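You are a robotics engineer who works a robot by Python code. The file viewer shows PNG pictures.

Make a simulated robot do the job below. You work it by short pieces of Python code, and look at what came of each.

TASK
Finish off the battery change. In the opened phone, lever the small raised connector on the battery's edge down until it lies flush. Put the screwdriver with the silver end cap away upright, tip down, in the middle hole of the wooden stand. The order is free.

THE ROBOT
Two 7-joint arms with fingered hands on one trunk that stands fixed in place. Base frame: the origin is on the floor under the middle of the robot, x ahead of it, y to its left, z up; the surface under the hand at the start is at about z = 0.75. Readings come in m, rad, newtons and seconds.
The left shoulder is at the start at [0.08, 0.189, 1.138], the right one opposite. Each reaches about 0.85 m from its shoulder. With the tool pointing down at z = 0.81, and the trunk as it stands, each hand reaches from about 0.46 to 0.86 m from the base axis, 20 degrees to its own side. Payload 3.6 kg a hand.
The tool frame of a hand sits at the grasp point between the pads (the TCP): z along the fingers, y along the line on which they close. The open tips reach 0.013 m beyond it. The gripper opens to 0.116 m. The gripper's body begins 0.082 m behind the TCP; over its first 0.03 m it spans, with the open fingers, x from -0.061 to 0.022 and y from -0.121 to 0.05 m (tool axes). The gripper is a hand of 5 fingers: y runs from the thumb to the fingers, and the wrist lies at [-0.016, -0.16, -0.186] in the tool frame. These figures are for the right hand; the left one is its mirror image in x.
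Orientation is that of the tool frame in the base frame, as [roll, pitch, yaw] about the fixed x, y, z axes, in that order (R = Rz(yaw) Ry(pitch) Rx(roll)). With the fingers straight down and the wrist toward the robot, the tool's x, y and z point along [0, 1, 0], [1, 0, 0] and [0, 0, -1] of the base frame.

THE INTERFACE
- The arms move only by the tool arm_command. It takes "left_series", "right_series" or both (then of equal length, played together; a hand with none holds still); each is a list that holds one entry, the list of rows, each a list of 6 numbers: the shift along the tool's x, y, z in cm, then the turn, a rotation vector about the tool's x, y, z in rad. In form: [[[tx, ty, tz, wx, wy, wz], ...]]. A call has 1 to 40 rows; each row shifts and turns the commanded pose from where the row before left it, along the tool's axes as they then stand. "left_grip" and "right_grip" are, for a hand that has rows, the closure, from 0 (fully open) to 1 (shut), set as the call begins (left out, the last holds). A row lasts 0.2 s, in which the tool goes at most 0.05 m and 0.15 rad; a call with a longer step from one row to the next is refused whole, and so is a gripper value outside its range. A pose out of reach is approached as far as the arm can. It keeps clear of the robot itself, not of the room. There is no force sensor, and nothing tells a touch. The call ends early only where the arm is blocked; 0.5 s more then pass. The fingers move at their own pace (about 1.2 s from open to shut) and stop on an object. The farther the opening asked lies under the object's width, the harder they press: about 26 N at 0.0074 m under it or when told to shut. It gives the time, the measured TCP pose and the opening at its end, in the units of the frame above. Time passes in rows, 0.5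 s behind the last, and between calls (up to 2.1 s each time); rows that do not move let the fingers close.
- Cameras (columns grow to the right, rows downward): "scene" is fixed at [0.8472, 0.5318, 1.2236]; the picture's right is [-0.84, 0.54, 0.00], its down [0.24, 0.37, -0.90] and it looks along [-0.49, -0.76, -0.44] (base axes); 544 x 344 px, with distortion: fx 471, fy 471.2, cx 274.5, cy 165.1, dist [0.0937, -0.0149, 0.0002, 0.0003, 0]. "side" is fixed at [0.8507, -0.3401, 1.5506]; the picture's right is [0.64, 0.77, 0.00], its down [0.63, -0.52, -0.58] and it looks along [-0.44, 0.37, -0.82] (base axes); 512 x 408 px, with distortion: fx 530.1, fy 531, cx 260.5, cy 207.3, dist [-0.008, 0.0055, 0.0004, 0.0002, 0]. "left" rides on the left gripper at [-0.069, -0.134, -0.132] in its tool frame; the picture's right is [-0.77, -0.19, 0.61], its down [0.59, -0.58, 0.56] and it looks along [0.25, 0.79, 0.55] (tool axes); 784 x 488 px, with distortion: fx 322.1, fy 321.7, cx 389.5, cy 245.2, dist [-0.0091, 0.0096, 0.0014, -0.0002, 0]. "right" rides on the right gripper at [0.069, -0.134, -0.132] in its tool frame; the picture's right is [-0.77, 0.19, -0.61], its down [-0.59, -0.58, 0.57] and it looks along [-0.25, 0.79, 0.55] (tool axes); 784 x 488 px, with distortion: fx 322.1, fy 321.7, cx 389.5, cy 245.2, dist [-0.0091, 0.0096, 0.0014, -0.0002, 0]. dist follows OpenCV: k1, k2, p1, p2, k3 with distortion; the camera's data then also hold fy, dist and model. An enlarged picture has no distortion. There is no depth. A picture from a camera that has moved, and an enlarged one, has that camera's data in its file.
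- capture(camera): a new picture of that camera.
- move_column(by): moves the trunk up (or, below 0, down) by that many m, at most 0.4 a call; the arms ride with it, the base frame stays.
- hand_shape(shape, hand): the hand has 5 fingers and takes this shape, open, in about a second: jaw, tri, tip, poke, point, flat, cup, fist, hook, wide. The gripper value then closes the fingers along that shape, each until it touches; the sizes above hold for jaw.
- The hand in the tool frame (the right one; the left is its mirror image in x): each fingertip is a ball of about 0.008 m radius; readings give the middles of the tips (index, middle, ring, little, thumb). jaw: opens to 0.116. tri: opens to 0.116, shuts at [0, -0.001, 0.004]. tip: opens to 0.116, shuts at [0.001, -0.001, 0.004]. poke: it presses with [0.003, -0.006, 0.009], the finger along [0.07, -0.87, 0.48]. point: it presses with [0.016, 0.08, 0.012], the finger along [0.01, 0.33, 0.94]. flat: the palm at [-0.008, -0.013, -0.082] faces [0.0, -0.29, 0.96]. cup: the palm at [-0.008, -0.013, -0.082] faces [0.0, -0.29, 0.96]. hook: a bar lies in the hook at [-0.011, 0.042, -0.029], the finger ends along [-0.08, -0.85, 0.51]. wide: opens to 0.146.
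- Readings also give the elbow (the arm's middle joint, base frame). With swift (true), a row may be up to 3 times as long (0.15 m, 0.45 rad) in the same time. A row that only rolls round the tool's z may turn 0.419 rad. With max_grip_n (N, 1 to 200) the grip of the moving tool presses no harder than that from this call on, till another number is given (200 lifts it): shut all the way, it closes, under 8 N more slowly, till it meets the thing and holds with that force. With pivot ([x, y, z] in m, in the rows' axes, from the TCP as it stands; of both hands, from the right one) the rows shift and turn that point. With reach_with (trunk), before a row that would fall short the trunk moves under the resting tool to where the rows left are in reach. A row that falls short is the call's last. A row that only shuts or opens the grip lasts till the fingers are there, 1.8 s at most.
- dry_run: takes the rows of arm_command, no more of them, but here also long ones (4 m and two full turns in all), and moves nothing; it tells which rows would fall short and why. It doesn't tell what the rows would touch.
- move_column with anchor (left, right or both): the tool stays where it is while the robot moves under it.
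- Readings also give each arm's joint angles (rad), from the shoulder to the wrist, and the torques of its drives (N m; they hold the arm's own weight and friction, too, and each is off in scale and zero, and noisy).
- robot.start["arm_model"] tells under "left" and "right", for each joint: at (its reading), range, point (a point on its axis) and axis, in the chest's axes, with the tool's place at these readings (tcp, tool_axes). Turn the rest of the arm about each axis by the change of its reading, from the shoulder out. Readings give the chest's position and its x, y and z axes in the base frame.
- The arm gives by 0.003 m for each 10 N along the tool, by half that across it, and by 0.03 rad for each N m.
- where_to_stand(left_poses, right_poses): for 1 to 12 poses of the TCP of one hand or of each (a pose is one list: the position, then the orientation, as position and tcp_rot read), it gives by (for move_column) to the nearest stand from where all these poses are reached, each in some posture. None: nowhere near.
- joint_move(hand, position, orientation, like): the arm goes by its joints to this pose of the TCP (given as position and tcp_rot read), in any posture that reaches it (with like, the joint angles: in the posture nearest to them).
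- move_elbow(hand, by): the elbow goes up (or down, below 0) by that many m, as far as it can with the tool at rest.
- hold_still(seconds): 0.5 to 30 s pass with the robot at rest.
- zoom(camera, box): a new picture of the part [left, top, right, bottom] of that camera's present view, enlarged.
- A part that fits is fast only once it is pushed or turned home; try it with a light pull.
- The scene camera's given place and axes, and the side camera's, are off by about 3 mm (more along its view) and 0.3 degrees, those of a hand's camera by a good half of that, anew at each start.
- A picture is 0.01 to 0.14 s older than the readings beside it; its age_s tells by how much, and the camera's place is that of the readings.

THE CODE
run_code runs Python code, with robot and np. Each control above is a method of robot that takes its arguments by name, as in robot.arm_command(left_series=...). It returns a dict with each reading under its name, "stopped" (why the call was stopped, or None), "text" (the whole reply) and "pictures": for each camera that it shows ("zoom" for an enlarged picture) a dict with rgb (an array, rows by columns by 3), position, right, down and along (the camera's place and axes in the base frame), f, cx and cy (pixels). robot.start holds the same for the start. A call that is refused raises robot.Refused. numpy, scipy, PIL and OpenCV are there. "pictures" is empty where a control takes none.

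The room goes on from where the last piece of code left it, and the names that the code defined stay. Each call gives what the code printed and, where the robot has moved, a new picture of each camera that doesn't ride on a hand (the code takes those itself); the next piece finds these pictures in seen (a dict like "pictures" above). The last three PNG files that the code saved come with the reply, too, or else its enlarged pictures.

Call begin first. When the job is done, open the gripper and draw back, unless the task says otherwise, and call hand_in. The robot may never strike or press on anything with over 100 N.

Request:
begin()

```text
The code runs in /workdir/runs/start0.
clock: 0.0
left_position: [0.5919, 0.0869, 1.027]
left_tcp_rot: [3.142, -0.001, 1.569]
left_width: 0.116
left_shape: jaw
left_fingertips: [[-0.009, 0.0663, 0.0055], [0.0095, 0.066, 0.0048], [0.0285, 0.0665, 0.0], [0.0438, 0.0659, -0.0199], [-0.0005, -0.0665, 0.0041]]
left_joint angles: [1.082, 0.529, -0.33, 2.014, 0.433, -1.934, 0.749]
left_joint torques: [16.59, 4.9, 4.76, 3.14, -0.91, 0.94, 0.06]
left_elbow: [0.3468, 0.2862, 1.0069]
right_position: [0.4723, -0.3677, 1.0014]
right_tcp_rot: [3.141, 0.001, 1.573]
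right_width: 0.1159
right_shape: jaw
right_fingertips: [[0.0089, 0.0668, 0.0057], [-0.0096, 0.0654, 0.0049], [-0.0283, 0.0659, -0.0004], [-0.0443, 0.0659, -0.02], [0.0002, -0.0668, 0.0044]]
right_joint angles: [-0.353, 1.569, 0.656, 2.196, 1.234, -0.993, 0.648]
right_joint torques: [7.03, 13.54, 8.04, -0.49, -0.92, 1.29, 0.03]
right_elbow: [0.0537, -0.5051, 1.1473]
trunk travel left (down, up): [-0.325, 0.437]
chest position: [0.0416, -0.0001, 1.1329]
chest axes: [[0.9906, 0.0002, -0.137], [-0.0002, 1.0, 0.0003], [0.137, -0.0002, 0.9906]]
at 0 s; pictures: scene, side
```

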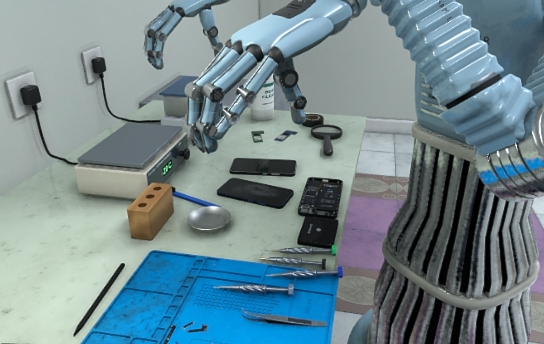

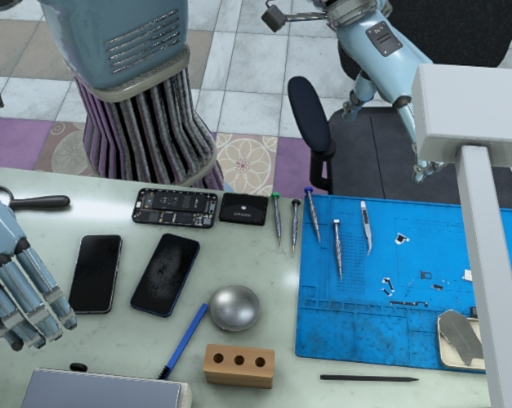

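```python
print(robot.start.keys())
print(robot.start['arm_model'])
from PIL import Image
def sv(p,name):
    Image.fromarray(p['rgb']).save(name)
r=robot.zoom(camera='side',box=[120,170,280,250]); sv(r['pictures']['zoom'],'a.png'); print(r['text'])
r=robot.zoom(camera='side',box=[255,175,395,295]); sv(r['pictures']['zoom'],'b.png')
r=robot.zoom(camera='scene',box=[200,220,360,330]); sv(r['pictures']['zoom'],'c.png')
print({k:(v if k!='rgb' else v.shape) for k,v in r['pictures']['zoom'].items()})
```

```text
dict_keys(['stopped', 'text', 'clock', 'left_position', 'left_tcp_rot', 'left_width', 'left_shape', 'left_fingertips', 'left_joint angles', 'left_joint torques', 'left_elbow', 'right_position', 'right_tcp_rot', 'right_width', 'right_shape', 'right_fingertips', 'right_joint angles', 'right_joint torques', 'right_elbow', 'trunk travel left (down, up)', 'chest position', 'chest axes', 'pictures', 'arm_model'])
{'left': {'at': [1.08263, 0.52918, -0.32969, 2.01359, 0.43214, -1.9333, 0.74944], 'range': [[-1.15192, 2.96706], [-0.40143, 2.56563], [-2.56563, 2.56563], [0.03491, 2.51327], [-2.86234, 2.86234], [-2.00713, 2.00713], [-3.00197, 3.00197]], 'point': [[0.0196, 0.1249, 0.0], [0.0374, 0.1898, 0.0102], [0.1179, 0.2227, -0.0243], [0.3206, 0.2839, -0.0853], [0.358, 0.2277, -0.0161], [0.3757, 0.103, 0.1339], [0.4213, 0.103, 0.103]], 'axis': [[0.0001, -0.9554, -0.2953], [0.4687, -0.2608, 0.844], [-0.8603, -0.3519, 0.369], [0.0382, -0.7661, -0.6416], [-0.0907, 0.6367, -0.7657], [-0.3821, -0.7323, -0.5637], [-0.8277, 0.0, 0.5612]], 'slides': [False, False, False, False, False, False, False], 'tcp': [0.5598, 0.0868, -0.0288], 'tool_axes': [[-0.0002, 1.0, -0.0003], [0.9906, 0.0003, 0.1368], [0.1368, -0.0002, -0.9906]]}, 'right': {'at': [-0.35221, 1.56957, 0.65624, 2.1951, 1.23412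, -0.99327, 0.64804], 'range': [[-1.15192, 2.96706], [-0.40143, 2.56563], [-2.56563, 2.56563], [0.03491, 2.51327], [-2.86234, 2.86234], [-2.00713, 2.00713], [-3.00197, 3.00197]], 'point': [[0.0196, -0.1243, 0.0001], [0.0127, -0.1919, 0.0013], [0.0031, -0.285, 0.0028], [0.0083, -0.5049, 0.0156], [0.0981, -0.4833, 0.044], [0.2599, -0.3841, 0.0923], [0.3054, -0.3841, 0.0614]], 'axis': [[-0.0001, -0.9553, 0.2958], [-0.9387, 0.1021, 0.3292], [-0.1024, -0.9946, 0.0164], [-0.3121, 0.0478, 0.9488], [0.8262, 0.5068, 0.2462], [0.3396, -0.7966, 0.5], [0.8277, 0.0007, -0.5611]], 'slides': [False, False, False, False, False, False, False], 'tcp': [0.444, -0.3678, -0.0704], 'tool_axes': [[-0.0011, 1.0, -0.0004], [0.9906, 0.0011, 0.1369], [0.1369, -0.0003, -0.9906]]}}
3.20 times; it has an f, cx and cy of its own
{'position': array([0.8472, 0.5318, 1.2236]), 'right': array([-0.8404,  0.542 ,  0.    ]), 'down': array([ 0.2371,  0.3677, -0.8992]), 'along': array([-0.4873, -0.7557, -0.4375]), 'f': 1502.0, 'cx': 254.5, 'cy': -174.3, 'age_s': 0.079, 'rgb': (346, 544, 3)}
at 0 s; pictures: a.png, b.png, c.png
```

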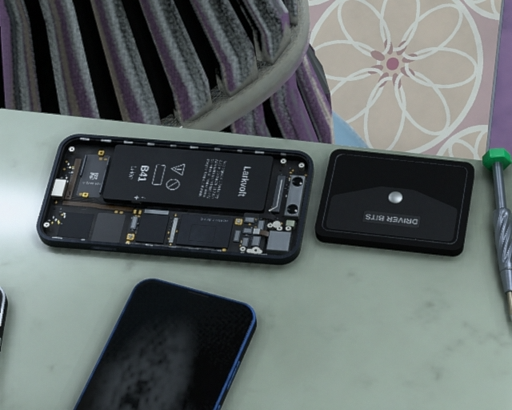

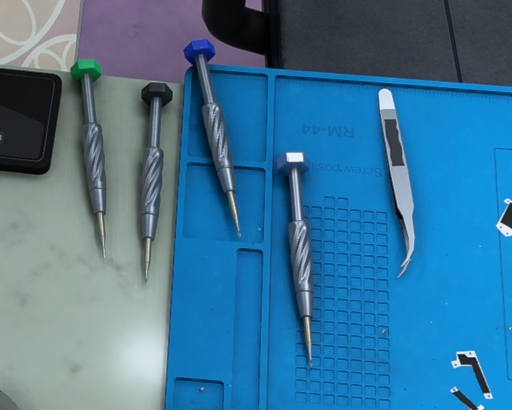

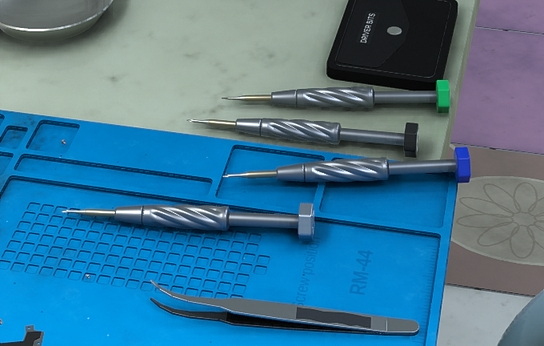

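```python
r=robot.zoom(camera='side',box=[130,180,220,240]); sv(r['pictures']['zoom'],'a.png'); Z1=r['pictures']['zoom']
r=robot.zoom(camera='scene',box=[280,168,370,225]); sv(r['pictures']['zoom'],'b.png'); Z2=r['pictures']['zoom']
r=robot.zoom(camera='scene',box=[110,170,240,250]); sv(r['pictures']['zoom'],'c.png'); Z3=r['pictures']['zoom']
for z in (Z1,Z2,Z3): print({k:(v if k!='rgb' else v.shape) for k,v in z.items()})
```

```text
{'position': array([ 0.8507, -0.3401,  1.5506]), 'right': array([0.6354, 0.7722, 0.    ]), 'down': array([ 0.6314, -0.5196, -0.5756]), 'along': array([-0.4444,  0.3657, -0.8178]), 'f': 3013.4, 'cx': 742.4, 'cy': 189.6, 'age_s': 0.077, 'rgb': (410, 512, 3)}
{'position': array([0.8472, 0.5318, 1.2236]), 'right': array([-0.8404,  0.542 ,  0.    ]), 'down': array([ 0.2371,  0.3677, -0.8992]), 'along': array([-0.4873, -0.7557, -0.4375]), 'f': 2858.4, 'cx': -33.1, 'cy': -17.4, 'age_s': 0.079, 'rgb': (346, 544, 3)}
{'position': array([0.8472, 0.5318, 1.2236]), 'right': array([-0.8404,  0.542 ,  0.    ]), 'down': array([ 0.2371,  0.3677, -0.8992]), 'along': array([-0.4873, -0.7557, -0.4375]), 'f': 1996.3, 'cx': 689.8, 'cy': -16.7, 'age_s': 0.079, 'rgb': (346, 544, 3)}
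at 0 s; pictures: a.png, b.png, c.png
```

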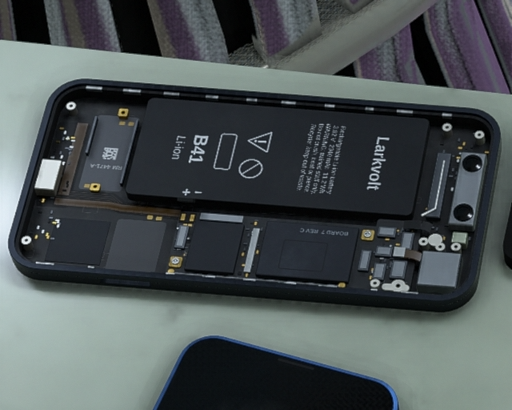

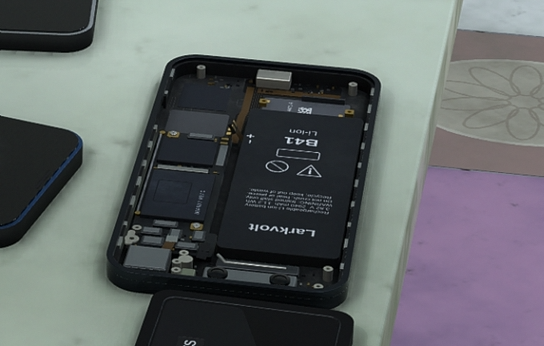

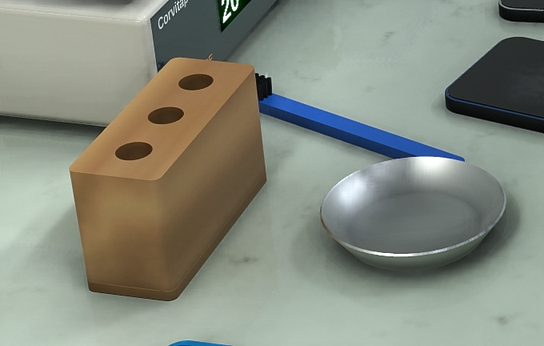

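```python
import cv2
from scipy.spatial.transform import Rotation as Rot
np.set_printoptions(precision=4,suppress=True)
def ray(p,u,v):
    if 'dist' in p:
        K=np.array([[p['f'],0,p['cx']],[0,p.get('fy',p['f']),p['cy']],[0,0,1]])
        x,y=cv2.undistortPoints(np.array([[[u,v]]],float),K,np.array(p['dist'],float))[0,0]
    else:
        x=(u-p['cx'])/p['f'];y=(v-p['cy'])/p['f']
    d=np.array(p['along'])+x*np.array(p['right'])+y*np.array(p['down'])
    return np.array(p['position']),d/np.linalg.norm(d)
def onz(p,u,v,z):
    o,d=ray(p,u,v); return o+d*(z-o[2])/d[2]
def tri(*obs):
    A=np.zeros((3,3));b=np.zeros(3);rs=[]
    for p,u,v in obs:
        o,d=ray(p,u,v);M=np.eye(3)-np.outer(d,d);A+=M;b+=M@o;rs.append((o,M))
    X=np.linalg.solve(A,b)
    return X,[round(float(np.linalg.norm(M@(X-o))),4) for o,M in rs]
def proj(p,X):
    d=np.array(X)-p['position']
    c=np.array([d@p['right'],d@p['down'],d@p['along']])
    if 'dist' in p:
        K=np.array([[p['f'],0,p['cx']],[0,p.get('fy',p['f']),p['cy']],[0,0,1]])
        return cv2.projectPoints(c.reshape(1,3),np.zeros(3),np.zeros(3),K,np.array(p['dist'],float))[0][0,0]
    return np.array([p['cx']+p['f']*c[0]/c[2],p['cy']+p['f']*c[1]/c[2]])
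def zm(cam,box,name=None,scale=2):
    p=robot.zoom(camera=cam,box=[int(b) for b in box])['pictures']['zoom']
    if name:
        im=Image.fromarray(p['rgb'])
        if scale!=1: im=im.resize((im.width*scale,im.height*scale),Image.LANCZOS)
        im.save(name)
    return p
print('screw',tri((Z1,71,105),(Z2,352,84)))
print('screw',tri((Z1,25,240),(Z2,201,67)))
print('gold',tri((Z1,176,261),(Z2,173,134)))
print('gold',tri((Z1,368,235),(Z2,197,226)))
print('+',tri((Z1,186,192),(Z2,250,136)))
print('conn',tri((Z1,181,236),(Z2,205,137)))
def crop(p,box,name,s):
    im=Image.fromarray(p['rgb']).crop(box); im.resize((im.width*s,im.height*s),Image.BICUBIC).save(name)
crop(Z1,(120,170,280,290),'a.png',6)
crop(Z2,(150,80,290,190),'b.png',7)
Z4=zm('side',[195,330,285,400],'c.png',1)
print({k:(v if k!='rgb' else v.shape) for k,v in robot.start['pictures']['side'].items()})
```

```text
screw (array([ 0.2558, -0.1348,  0.7573]), [0.0021, 0.0021])
screw (array([ 0.2915, -0.1746,  0.7565]), [0.002, 0.002])
gold (array([ 0.3282, -0.1417,  0.7558]), [0.0019, 0.0019])
gold (array([ 0.3582, -0.0887,  0.7556]), [0.0016, 0.0016])
+ (array([ 0.3086, -0.1248,  0.757 ]), [0.0019, 0.0019])
conn (array([ 0.3202, -0.1349,  0.7551]), [0.0015, 0.0015])
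{'position': array([ 0.8507, -0.3401,  1.5506]), 'right': array([0.6354, 0.7722, 0.    ]), 'down': array([ 0.6314, -0.5196, -0.5756]), 'along': array([-0.4444,  0.3657, -0.8178]), 'f': 530.1, 'cx': 260.5, 'cy': 207.3, 'fy': 531.0, 'dist': array([-0.008 ,  0.0055,  0.0004,  0.0002,  0.    ]), 'model': 'radial', 'age_s': 0.077, 'rgb': (408, 512, 3)}
at 0 s; pictures: a.png, b.png, c.png
```

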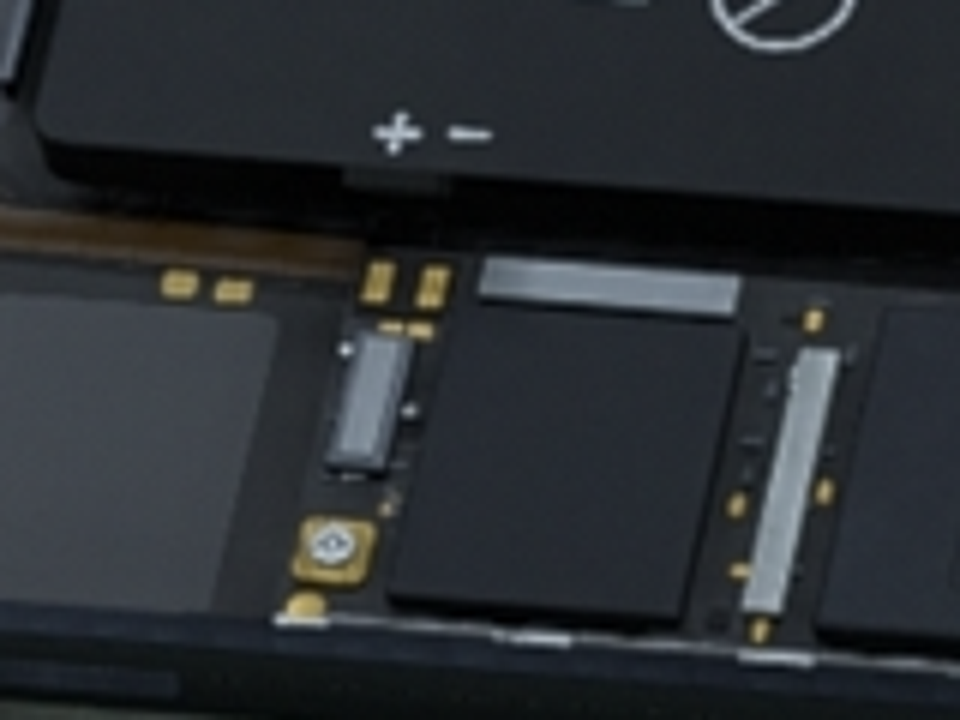

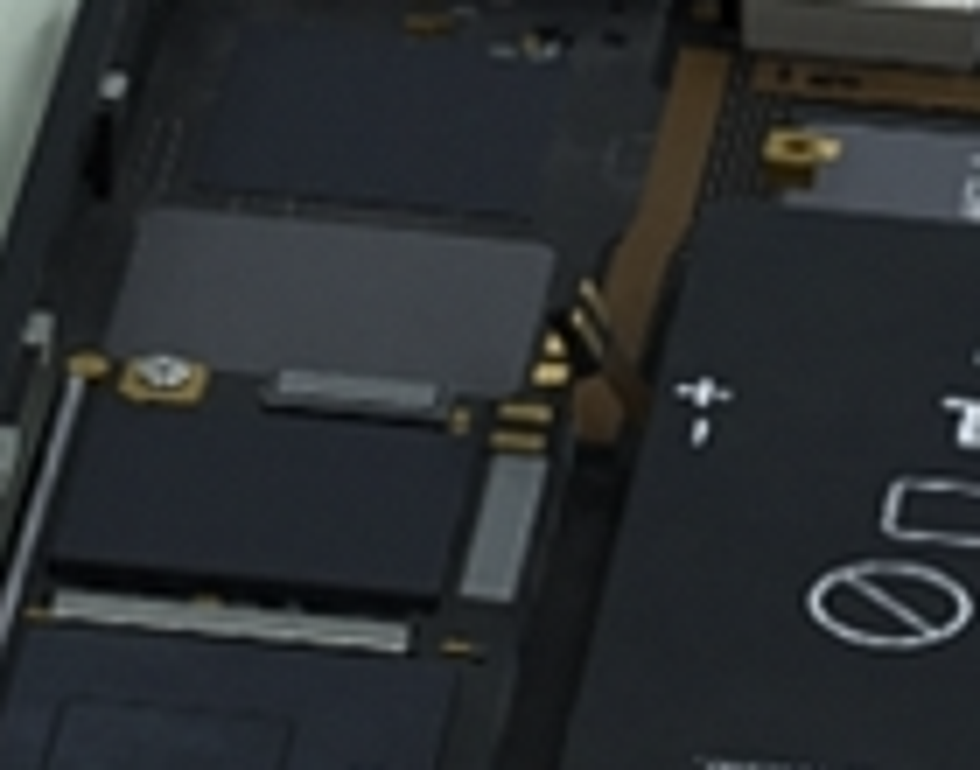

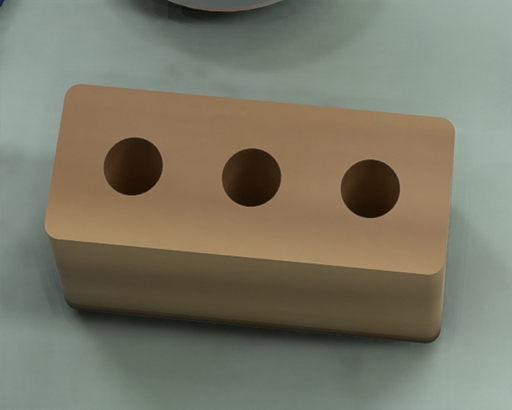

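```python
print('h1',tri((Z4,133,166),(Z3,196,82)))
print('h2',tri((Z4,251,177),(Z3,165,115)))
print('h3',tri((Z4,370,188),(Z3,133,151)))
print('corner top',tri((Z4,452,120),(Z3,162,178)))
print('corner top',tri((Z4,442,273),(Z3,70,171)))
print('corner bot',tri((Z4,437,341),(Z3,89,290)))
print('conn tip gold', tri((Z1,120+405/6,170+329/6),(Z2,150+588/7,80+288/7)))
Z5=zm('side',[300,205,390,290],'a.png')
Z6=zm('scene',[205,262,305,322],'b.png')
L=robot.capture(camera='left')['pictures']['left'];R=robot.capture(camera='right')['pictures']['right']
Image.fromarray(np.vstack([L['rgb'],R['rgb']])).save('c.png')
```

```text
h1 (array([ 0.6139, -0.2218,  0.8074]), [0.0019, 0.0019])
h2 (array([ 0.6351, -0.2007,  0.8077]), [0.002, 0.002])
h3 (array([ 0.6561, -0.1794,  0.8075]), [0.002, 0.002])
corner top (array([ 0.6546, -0.1521,  0.8076]), [0.0008, 0.0008])
corner top (array([ 0.6828, -0.1789,  0.8067]), [0.0013, 0.0013])
corner bot (array([ 0.6827, -0.1789,  0.7494]), [0.0014, 0.0014])
conn tip gold (array([ 0.3156, -0.1303,  0.7589]), [0.0027, 0.0027])
at 0 s; pictures: a.png, b.png, c.png
```

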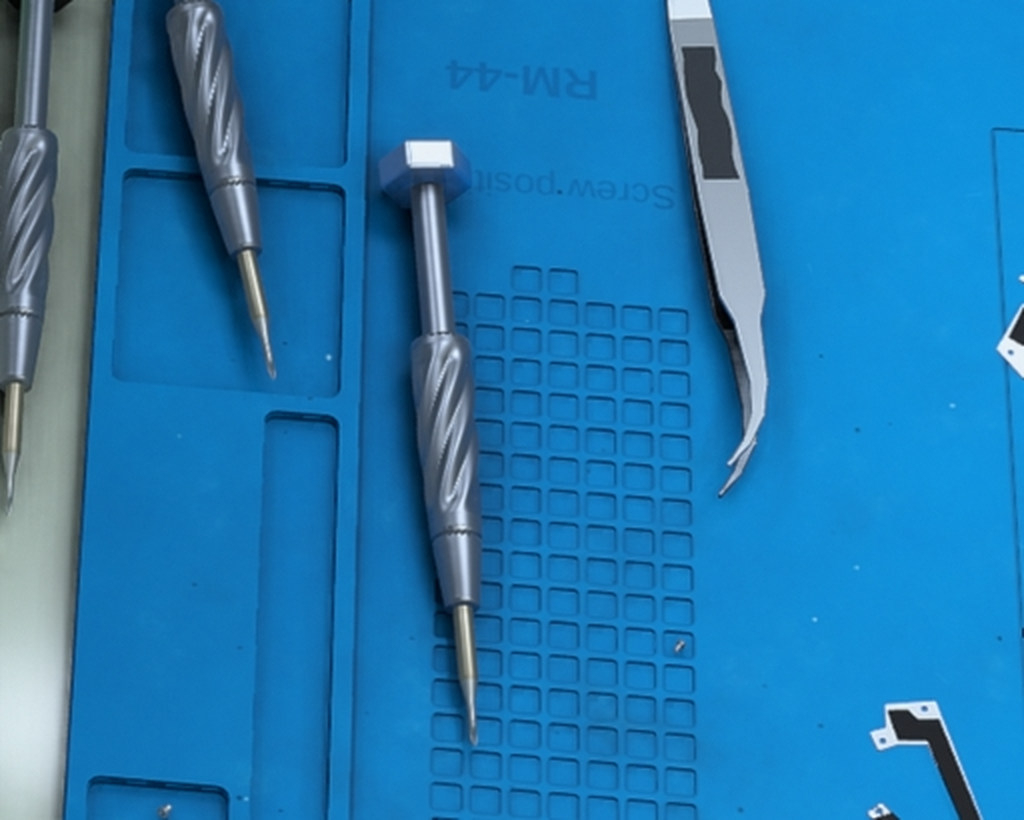

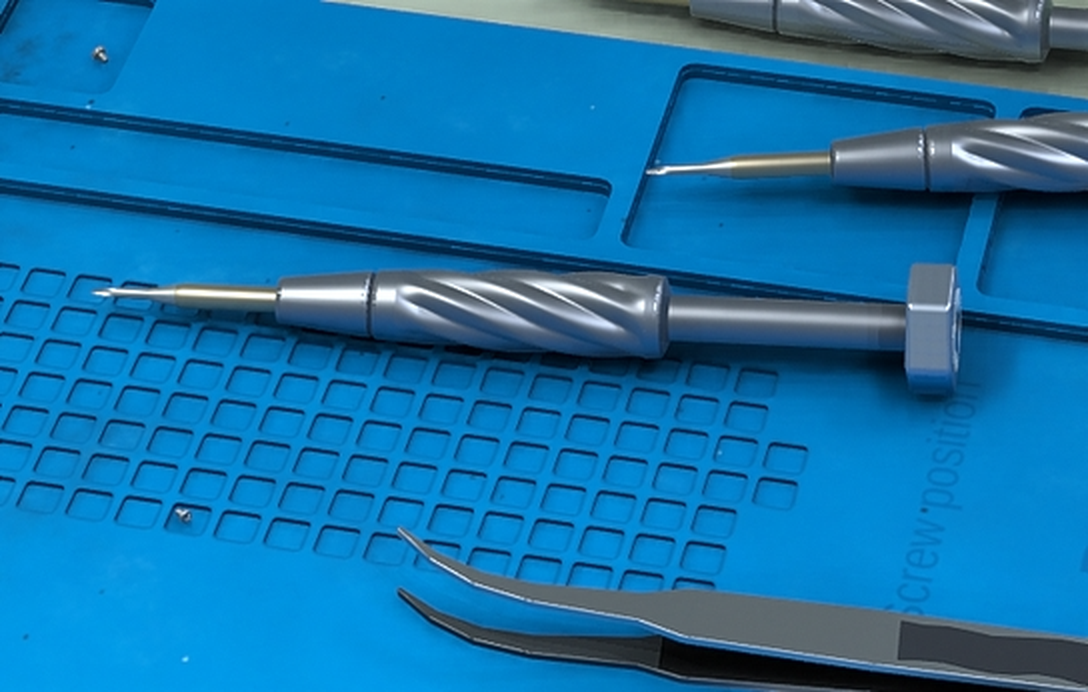

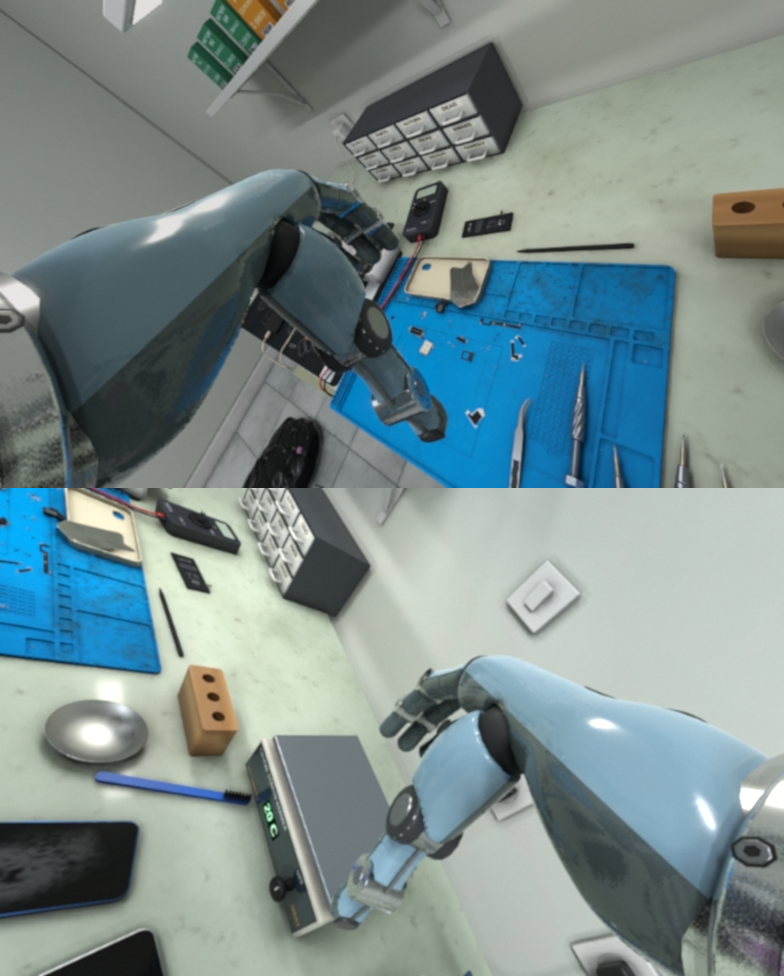

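```python
for n,a,b in [('tip',(474,744),(93,293)),('bit start',(462,603),(278,297)),('ring',(456,532),(372,304)),('handle end',(440,342),(666,316)),('cap inner',(427,186),(906,326)),('cap outer',(425,168),(955,330)),('screw',(680,647),(182,516)),('tw',(720,495),(400,528))]:
    print(n,tri((Z5,a[0]/2,a[1]/2),(Z6,b[0]/2,b[1]/2)))
d=np.linalg.norm(np.array([0.55,-0.0,0.76])-Z5['position'])
print(d/Z5['f']/2*np.array([58,32,90,40]))
d=np.linalg.norm(np.array([0.635,-0.2,0.8075])-Z4['position']);print(d/Z4['f']*59)
Z7=zm('side',[256,0,512,204],'a.png')
Z8=zm('side',[0,170,256,408],'b.png')
```

```text
tip (array([0.6236, 0.0213, 0.757 ]), [0.0012, 0.0012])
bit start (array([0.6036, 0.0378, 0.7592]), [0.0016, 0.0016])
ring (array([0.5935, 0.0465, 0.7599]), [0.0021, 0.0021])
handle end (array([0.5631, 0.0713, 0.7611]), [0.0013, 0.0013])
cap inner (array([0.5383, 0.092 , 0.7629]), [0.0015, 0.0015])
cap outer (array([0.5337, 0.0954, 0.7619]), [0.0005, 0.0005])
screw (array([0.6321, 0.0636, 0.7545]), [0.0011, 0.0011])
tw (array([0.6153, 0.0879, 0.7616]), [0.0009, 0.0009])
[0.0103 0.0057 0.016  0.0071]
0.01539618607491253
at 0 s; pictures: a.png, b.png
```

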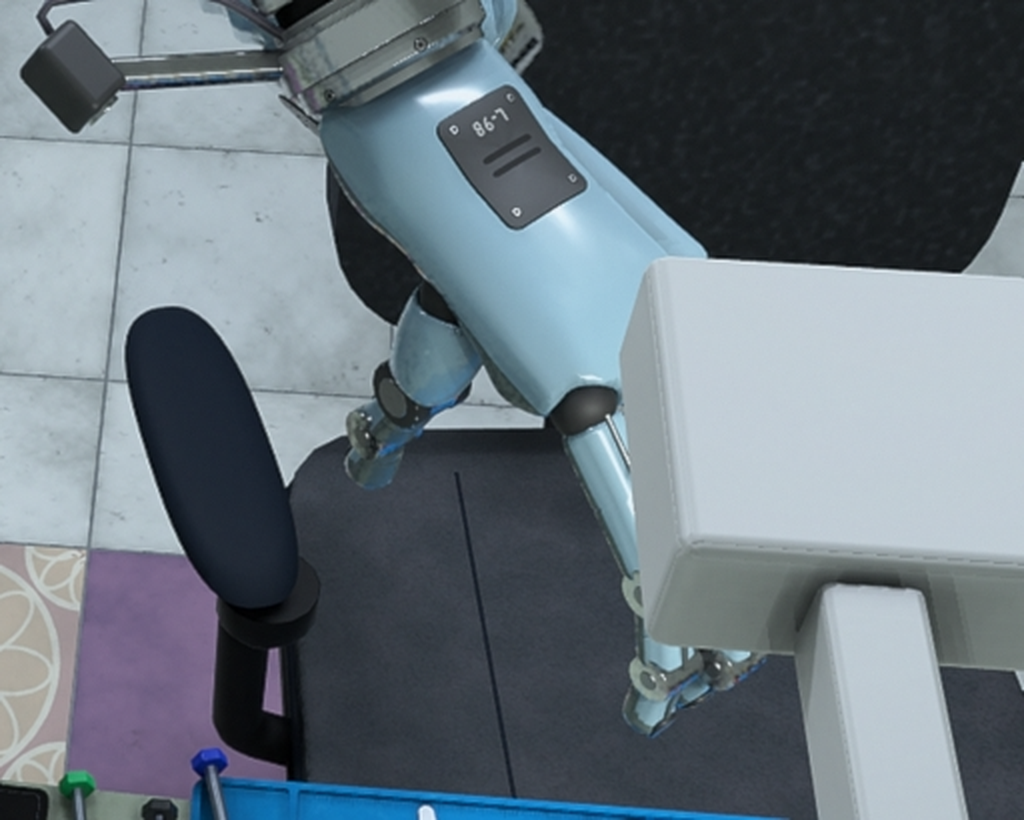

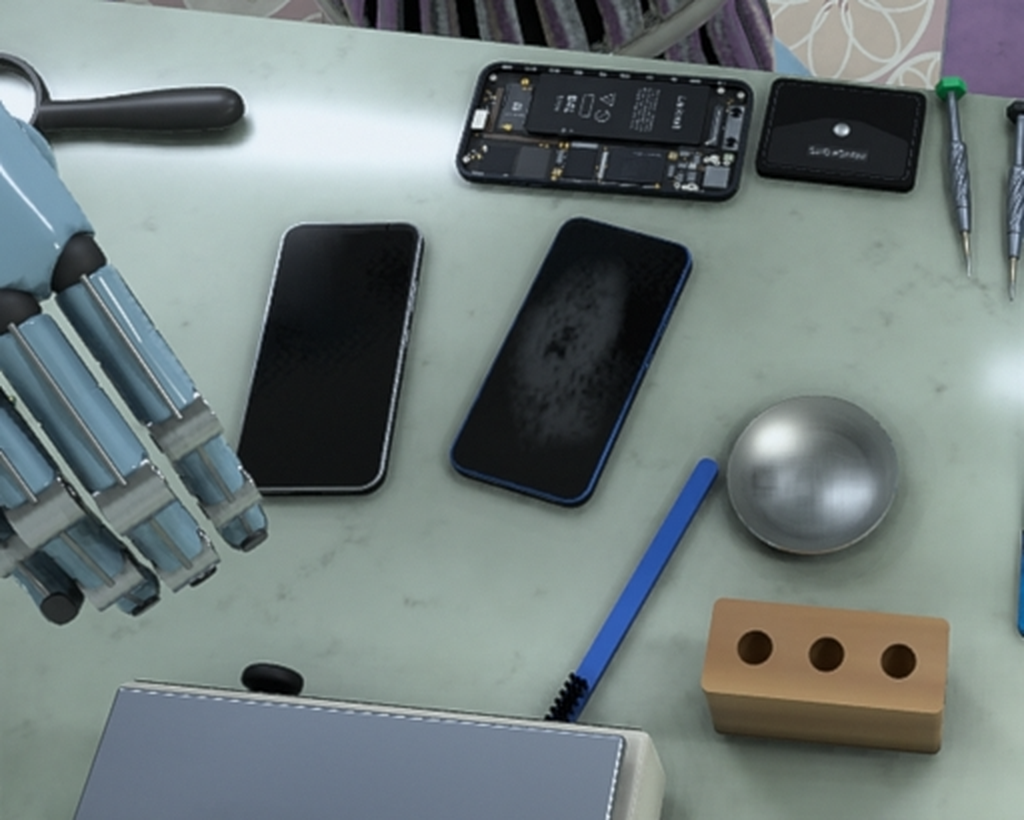

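```python
S=robot.start['pictures']['side'];C=robot.start['pictures']['scene']
for z in (1.0,1.1,1.2,1.3): print(z,onz(S,415,70,z),onz(S,413,140,z),proj(L,onz(S,413,140,z)),proj(L,onz(S,425,160,z)))
Zh1=zm('side',[0,330,220,408],'a.png')
Zh2=zm('scene',[60,60,260,220],'b.png')
Zl=zm('left',[60,0,340,130],'c.png',1)
AM=robot.start['arm_model']
def fk(hand,q,st,all=False):
    m=AM[hand];R_=np.eye(3);t=np.zeros(3);pts=[]
    for i in range(7):
        p=np.array(m['point'][i]);a=np.array(m['axis'][i]);a=a/np.linalg.norm(a)
        pts.append(R_@p+t)
        Ri=Rot.from_rotvec(a*(q[i]-m['at'][i])).as_matrix()
        t=R_@(p-Ri@p)+t;R_=R_@Ri
    Cx=np.array(st['chest axes']).T;c=np.array(st['chest position'])
    P=Cx@(R_@np.array(m['tcp'])+t)+c;Ro=Cx@R_@np.array(m['tool_axes']).T
    if all: return P,Ro,np.array([Cx@p+c for p in pts])
    return P,Ro
st=robot.start
print(fk('right',st['right_joint angles'],st,True))
```

```text
1.0 [0.5028 0.2573 1.    ] [0.5982 0.1433 1.    ] [355.1591 363.8319] [364.9399 316.1847]
1.1 [0.566  0.1488 1.1   ] [0.644  0.0555 1.1   ] [344.3097 161.1601] [355.0474 132.7565]
1.2 [0.6292 0.0403 1.2   ] [ 0.6899 -0.0323  1.2   ] [ 326.9331 -153.7446] [ 339.2093 -153.0888]
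1.3 [ 0.6924 -0.0682  1.3   ] [ 0.7358 -0.1201  1.3   ] [  238.801  -1299.7776] [  273.3185 -1096.8234]
(array([ 0.4716, -0.3676,  1.0018]), array([[-0.0019,  1.    , -0.0008],
       [ 1.    ,  0.0018,  0.0002],
       [ 0.0004, -0.0008, -1.    ]]), array([[ 0.0611, -0.1244,  1.1303],
       [ 0.0544, -0.192 ,  1.1324],
       [ 0.0451, -0.2851,  1.1351],
       [ 0.0519, -0.505 ,  1.1469],
       [ 0.1448, -0.4834,  1.1627],
       [ 0.3116, -0.3841,  1.1883],
       [ 0.3524, -0.384 ,  1.1514]]))
at 0 s; pictures: a.png, b.png, c.png
```

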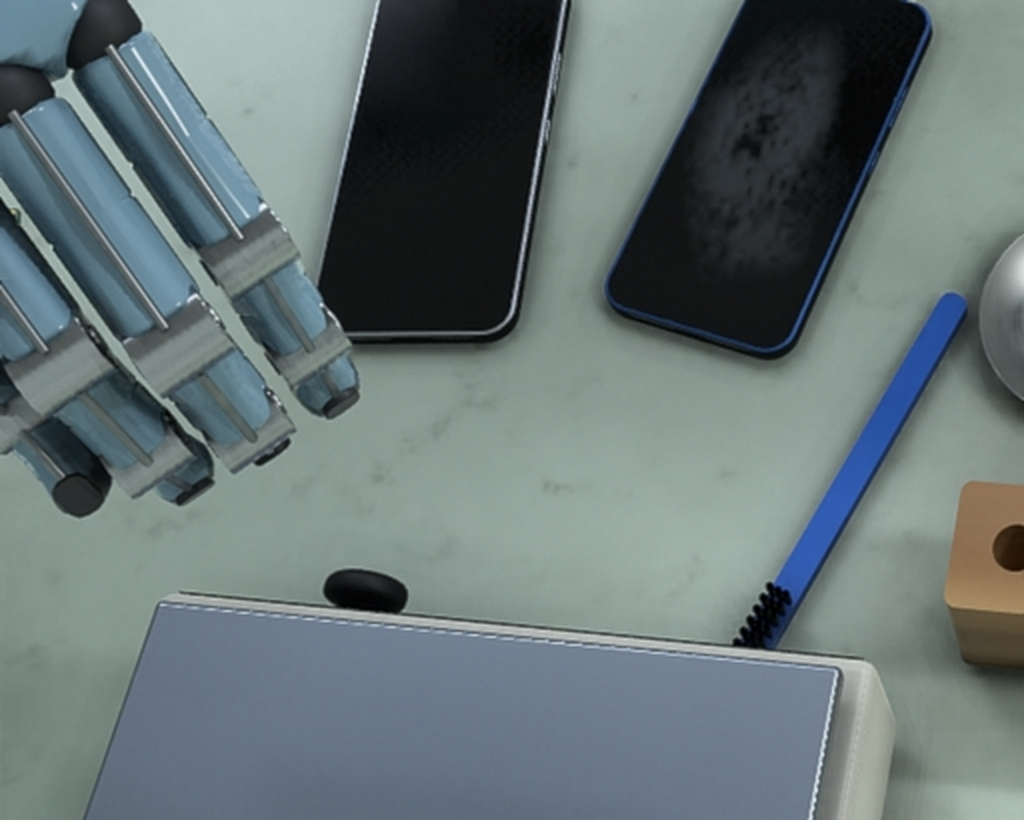

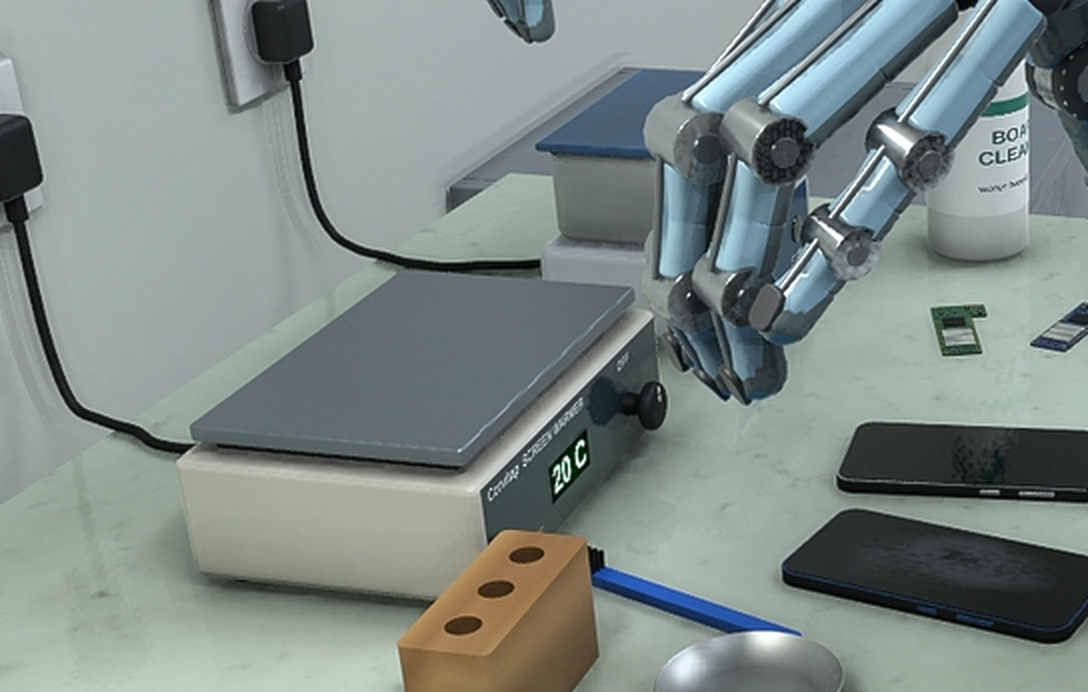

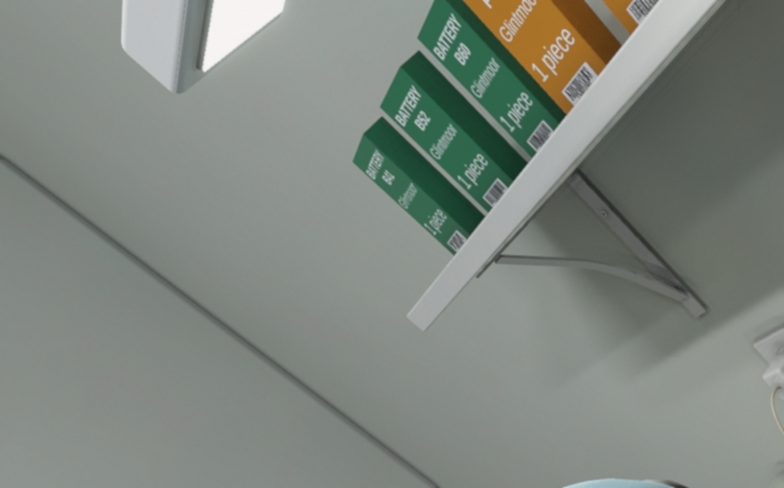

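```python
print(tri((Zh1,840/2,668/2),(Zh2,464/2,452/2)))
print(tri((Zh1,158/2,603/2),(Zh2,634/2,289/2)))
print(onz(Zh2,192/2,428/2,0.815))
print('battery edge',onz(Z1,125,190,0.757),onz(Z1,410,216,0.757))
print('dish',onz(S,235,307,0.765))
for s in ['tri','tip','poke','point']:
    r=robot.hand_shape(shape=s,hand='right'); print(s,r['right_fingertips'],r['right_width'])
    if s in('tri','poke','point'):
        p=zm('scene',[110,0,250,90]); p2=robot.capture(camera='right')['pictures']['right']
        im=Image.new('RGB',(544+784,488));im.paste(Image.fromarray(p['rgb']),(0,0));im.paste(Image.fromarray(p2['rgb']),(544,0));im.save(s+'.png')
```

```text
(array([ 0.6168, -0.2862,  0.8299]), [0.0016, 0.0016])
(array([ 0.4748, -0.4306,  0.8302]), [0.0025, 0.0025])
[ 0.7086 -0.4106  0.815 ]
battery edge [ 0.2933 -0.1388  0.757 ] [ 0.3598 -0.0739  0.757 ]
dish [ 0.5483 -0.1441  0.765 ]
tri [[0.0096, 0.0661, 0.0046], [-0.0096, 0.0654, 0.0049], [-0.0264, -0.0251, -0.0482], [-0.0375, -0.0283, -0.0522], [0.0002, -0.0668, 0.0044]] 0.1065
tip [[0.0006, 0.0661, 0.0039], [-0.0097, -0.0186, -0.0374], [-0.0254, -0.0259, -0.051], [-0.0378, -0.0297, -0.0603], [0.0002, -0.0668, 0.0044]] 0.107
poke [[0.0029, 0.0083, 0.0073], [-0.0103, -0.0186, -0.0345], [-0.0267, -0.0262, -0.0445], [-0.0385, -0.028, -0.0533], [0.0105, -0.0057, -0.039]] 0.0
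point [[0.0162, 0.0823, 0.0009], [-0.0096, -0.0269, -0.0465], [-0.026, -0.0319, -0.0544], [-0.0373, -0.0317, -0.0589], [0.02, 0.0307, -0.0375]] 0.0
at 5 s; pictures: scene, side, tri.png, poke.png, point.png
```

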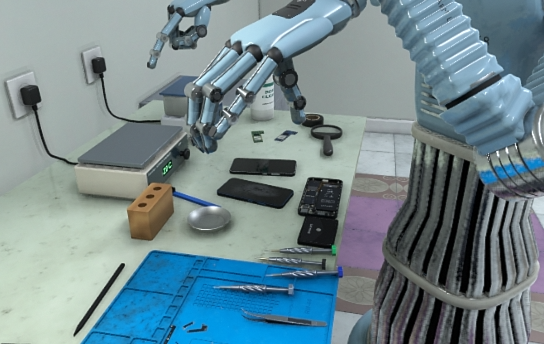

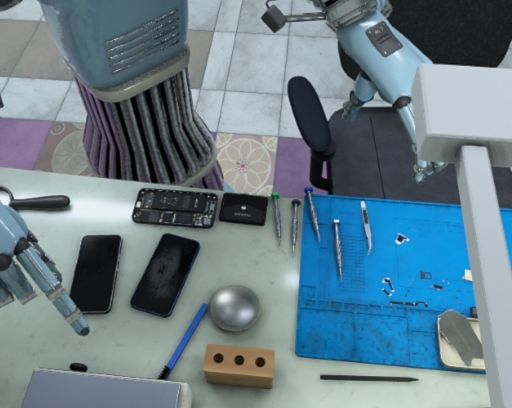

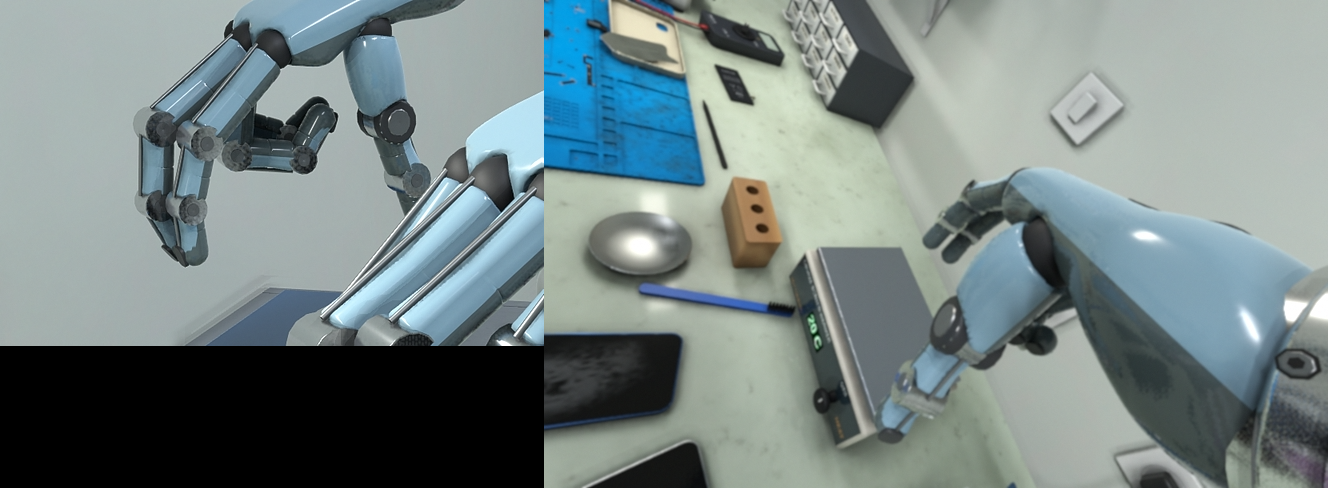

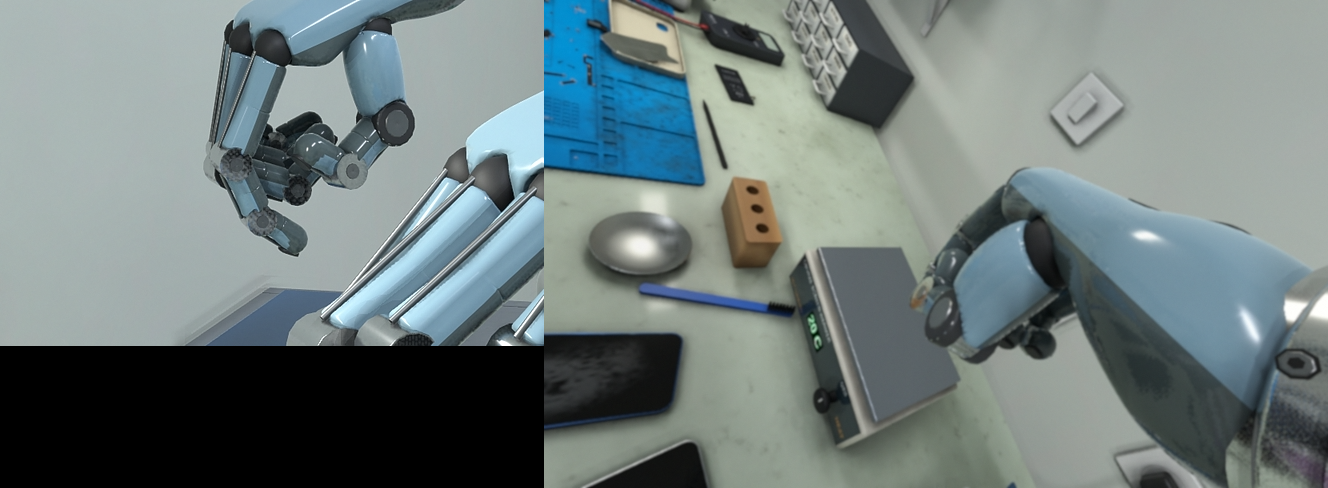

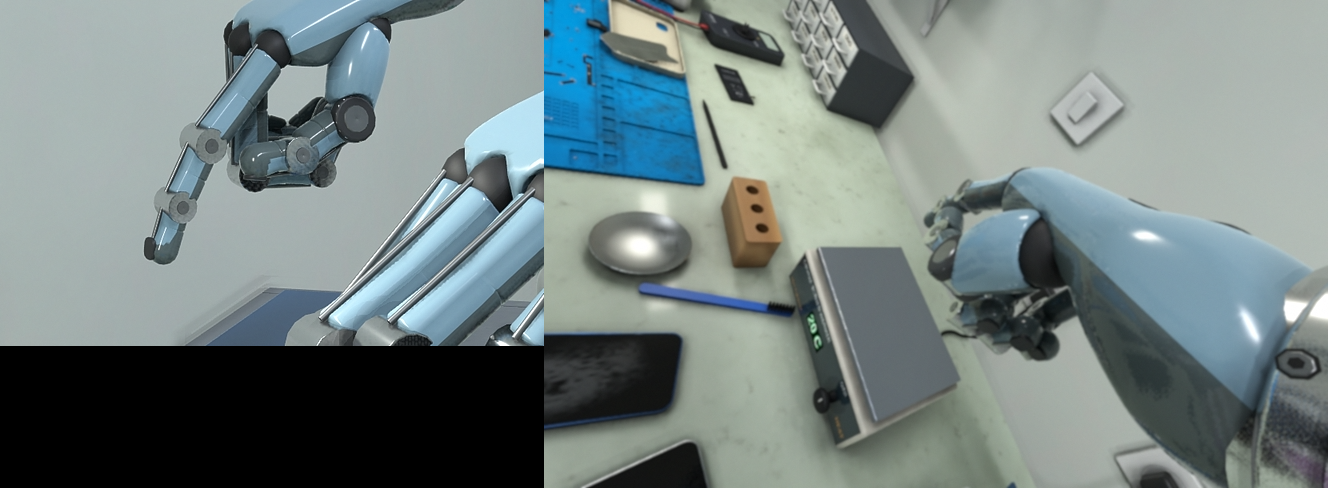

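```python
ST=robot.hold_still(seconds=1.0); print(ST['right_fingertips'])
def pose(hand,st=None):
    st=st or ST
    return np.array(st[hand+'_position']),Rot.from_euler('xyz',st[hand+'_tcp_rot']).as_matrix()
def eul(R): return Rot.from_matrix(R).as_euler('xyz').tolist()
def mkrows(P0,R0,wps,step=0.03,astep=0.1,nmin=1):
    rows=[]
    for P1,R1 in wps:
        P1=np.array(P1,float)
        rv=Rot.from_matrix(R0.T@R1).as_rotvec()
        n=max(nmin,int(np.ceil(np.linalg.norm(P1-P0)/step)),int(np.ceil(np.linalg.norm(rv)/astep)))
        Rc=R0.copy()
        for i in range(n):
            d=Rc.T@((P1-P0)/n)*100
            rows.append([float(x) for x in list(d)+list(rv/n)])
            Rc=Rc@Rot.from_rotvec(rv/n).as_matrix()
        P0,R0=P1,R1
    return rows
def show(hand):
    P,R=pose(hand);print(hand,'P',P,'rpy',np.array(ST[hand+'_tcp_rot']),'w',ST[hand+'_width'],'q',ST[hand+'_joint angles'],'elb',ST[hand+'_elbow'],'stop',ST['stopped'])
def go(hand,wps,step=0.03,astep=0.1,grip=None,nmin=1,quiet=False,**kw):
    global ST
    P0,R0=pose(hand)
    rows=mkrows(P0,R0,wps,step,astep,nmin)
    for i in range(0,len(rows),40):
        a={hand+'_series':[rows[i:i+40]]};a.update(kw)
        if grip is not None: a[hand+'_grip']=grip
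        ST=robot.arm_command(**a)
        if ST['stopped']: print('STOPPED',ST['stopped']);break
    if not quiet:
        show(hand);P,R=pose(hand)
        print('  err',P-np.array(wps[-1][0]),Rot.from_matrix(R@wps[-1][1].T).as_rotvec())
    return ST
def dry(hand,wps,step=0.05,astep=0.15):
    P0,R0=pose(hand)
    rows=mkrows(P0,R0,wps,10,10)
    r=robot.dry_run(**{hand+'_series':[rows]});print(r['text'])
def Rdown(yaw,tx=0,ty=0):
    # tool y towards yaw (deg), z down; then tilt about tool x, tool y
    a=np.radians(yaw);y=np.array([np.cos(a),np.sin(a),0]);z=np.array([0,0,-1.]);x=np.cross(y,z)
    return np.c_[x,y,z]@Rot.from_euler('x',tx,degrees=True).as_matrix()@Rot.from_euler('y',ty,degrees=True).as_matrix()
CON=np.array([0.3145,-0.130,0.758])
TIP=np.array([0.016,0.0823,0.001])
for yaw in (45,70,90,110,135):
  for tx in (0,15):
    Rr=Rdown(yaw,tx);P=CON+[0,0,0.008]-Rr@TIP
    print(yaw,tx,P,Rr@[0.01,0.33,0.94],'wrist',P+Rr@[-0.016,-0.16,-0.186])
    dry('right',[(P+[0,0,0.12],Rr),(P,Rr)])
```

```text
[[0.0149, 0.0778, 0.0046], [-0.0094, -0.027, -0.0539], [-0.0253, -0.0322, -0.0593], [-0.0387, -0.0314, -0.0664], [0.0183, 0.03, -0.037]]
45 0 [ 0.2676 -0.1995  0.767 ] [ 0.2263  0.2404 -0.94  ] wrist [ 0.1658 -0.324   0.953 ]
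right hand would fall short: row 1, 2 (row 1: joint 1, 4 at its end (1 is at the shoulder); short by 0.125 m and 0.332 rad; another posture of the arm reaches the last pose; with reach_with the robot looks for a place from which the rows are in reach)
right fingertips at the last pose, as now bent (base frame): [[0.311, -0.134, 0.764], [0.255, -0.225, 0.822], [0.262, -0.239, 0.827], [0.272, -0.248, 0.834], [0.275, -0.164, 0.805]]
45 15 [ 0.2698 -0.1973  0.7883] [ 0.0463  0.0604 -0.9934] wrist [ 0.2059 -0.2839  1.0093]
right hand would fall short: row 1, 2 (row 1: joint 1, 4 at its end (1 is at the shoulder); short by 0.107 m and 0.314 rad; the last pose is in reach with the trunk moved by 0.05 m; with reach_with the robot looks for a place from which the rows are in reach)
right fingertips at the last pose, as now bent (base frame): [[0.31, -0.134, 0.765], [0.267, -0.213, 0.848], [0.276, -0.226, 0.854], [0.287, -0.233, 0.861], [0.283, -0.156, 0.817]]
70 0 [ 0.3014 -0.2128  0.767 ] [ 0.1035  0.3135 -0.94  ] wrist [ 0.2617 -0.3686  0.953 ]
every row is in reach
right fingertips at the last pose, as now bent (base frame): [[0.313, -0.135, 0.764], [0.301, -0.241, 0.822], [0.313, -0.251, 0.827], [0.326, -0.255, 0.834], [0.293, -0.178, 0.805]]
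70 15 [ 0.3024 -0.2099  0.7883] [ 0.0164  0.0743 -0.9934] wrist [ 0.2811 -0.3154  1.0093]
every row is in reach
right fingertips at the last pose, as now bent (base frame): [[0.313, -0.136, 0.765], [0.307, -0.224, 0.848], [0.32, -0.233, 0.854], [0.333, -0.235, 0.861], [0.297, -0.167, 0.817]]
90 0 [ 0.3305 -0.2123  0.767 ] [-0.01  0.33 -0.94] wrist [ 0.3465 -0.3723  0.953 ]
every row is in reach
right fingertips at the last pose, as now bent (base frame): [[0.315, -0.135, 0.764], [0.34, -0.239, 0.822], [0.355, -0.244, 0.827], [0.368, -0.243, 0.834], [0.311, -0.182, 0.805]]
90 15 [ 0.3305 -0.2092  0.7883] [-0.01    0.0755 -0.9934] wrist [ 0.3465 -0.3156  1.0093]
every row is in reach
right fingertips at the last pose, as now bent (base frame): [[0.315, -0.135, 0.765], [0.34, -0.221, 0.848], [0.355, -0.225, 0.854], [0.368, -0.222, 0.861], [0.311, -0.17, 0.817]]
110 0 [ 0.3577 -0.2019  0.767 ] [-0.1223  0.3067 -0.94  ] wrist [ 0.4274 -0.3467  0.953 ]
every row is in reach
right fingertips at the last pose, as now bent (base frame): [[0.316, -0.134, 0.764], [0.375, -0.224, 0.822], [0.391, -0.223, 0.827], [0.403, -0.218, 0.834], [0.329, -0.18, 0.805]]
110 15 [ 0.3566 -0.199   0.7883] [-0.0352  0.0675 -0.9934] wrist [ 0.4081 -0.2935  1.0093]
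every row is in reach
right fingertips at the last pose, as now bent (base frame): [[0.317, -0.135, 0.765], [0.369, -0.207, 0.848], [0.385, -0.205, 0.854], [0.396, -0.198, 0.861], [0.325, -0.169, 0.817]]
135 0 [ 0.384  -0.1769  0.767 ] [-0.2404  0.2263 -0.94  ] wrist [ 0.5085 -0.2787  0.953 ]
every row is in reach
right fingertips at the last pose, as now bent (base frame): [[0.318, -0.133, 0.764], [0.409, -0.189, 0.822], [0.424, -0.182, 0.827], [0.432, -0.172, 0.834], [0.349, -0.169, 0.805]]
135 15 [ 0.3818 -0.1747  0.7883] [-0.0604  0.0463 -0.9934] wrist [ 0.4684 -0.2386  1.0093]
every row is in reach
right fingertips at the last pose, as now bent (base frame): [[0.319, -0.133, 0.765], [0.397, -0.176, 0.848], [0.41, -0.168, 0.854], [0.417, -0.157, 0.861], [0.34, -0.161, 0.817]]
at 6 s; pictures: scene, side
```

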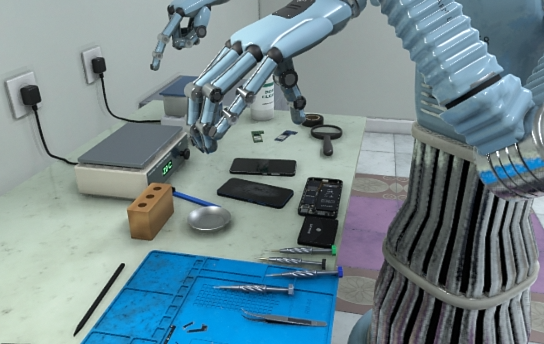

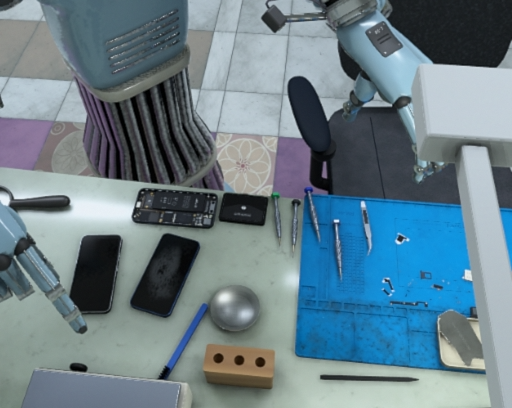

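```python
print('bottle',onz(Zh2,978/2,240/2,0.75),'cleaner',onz(Zh2,545/2,280/2,0.75))
zm('scene',[200,20,400,150],'a.png')
Rr=Rdown(80,5)
TIP=np.array([0.0149,0.0778,0.0046])
P=CON+[0,0,0.008]-Rr@TIP
print(P, P+Rr@[-0.016,-0.16,-0.186], P+Rr@[0.069,-0.134,-0.132])
dry('right',[(P+[0.03,0,0.2],Rr),(P+[0,0,0.1],Rr),(P,Rr)])
```

```text
bottle [ 0.172  -0.5827  0.75  ] cleaner [ 0.4447 -0.6696  0.75  ]
[ 0.3158 -0.2085  0.7774] [ 0.3067 -0.3523  0.9766] [ 0.2267 -0.3167  0.9205]
every row is in reach
right fingertips at the last pose, as now bent (base frame): [[0.313, -0.13, 0.768], [0.321, -0.232, 0.834], [0.335, -0.239, 0.84], [0.348, -0.24, 0.847], [0.302, -0.172, 0.812]]
at 6 s; pictures: scene, side, a.png
```

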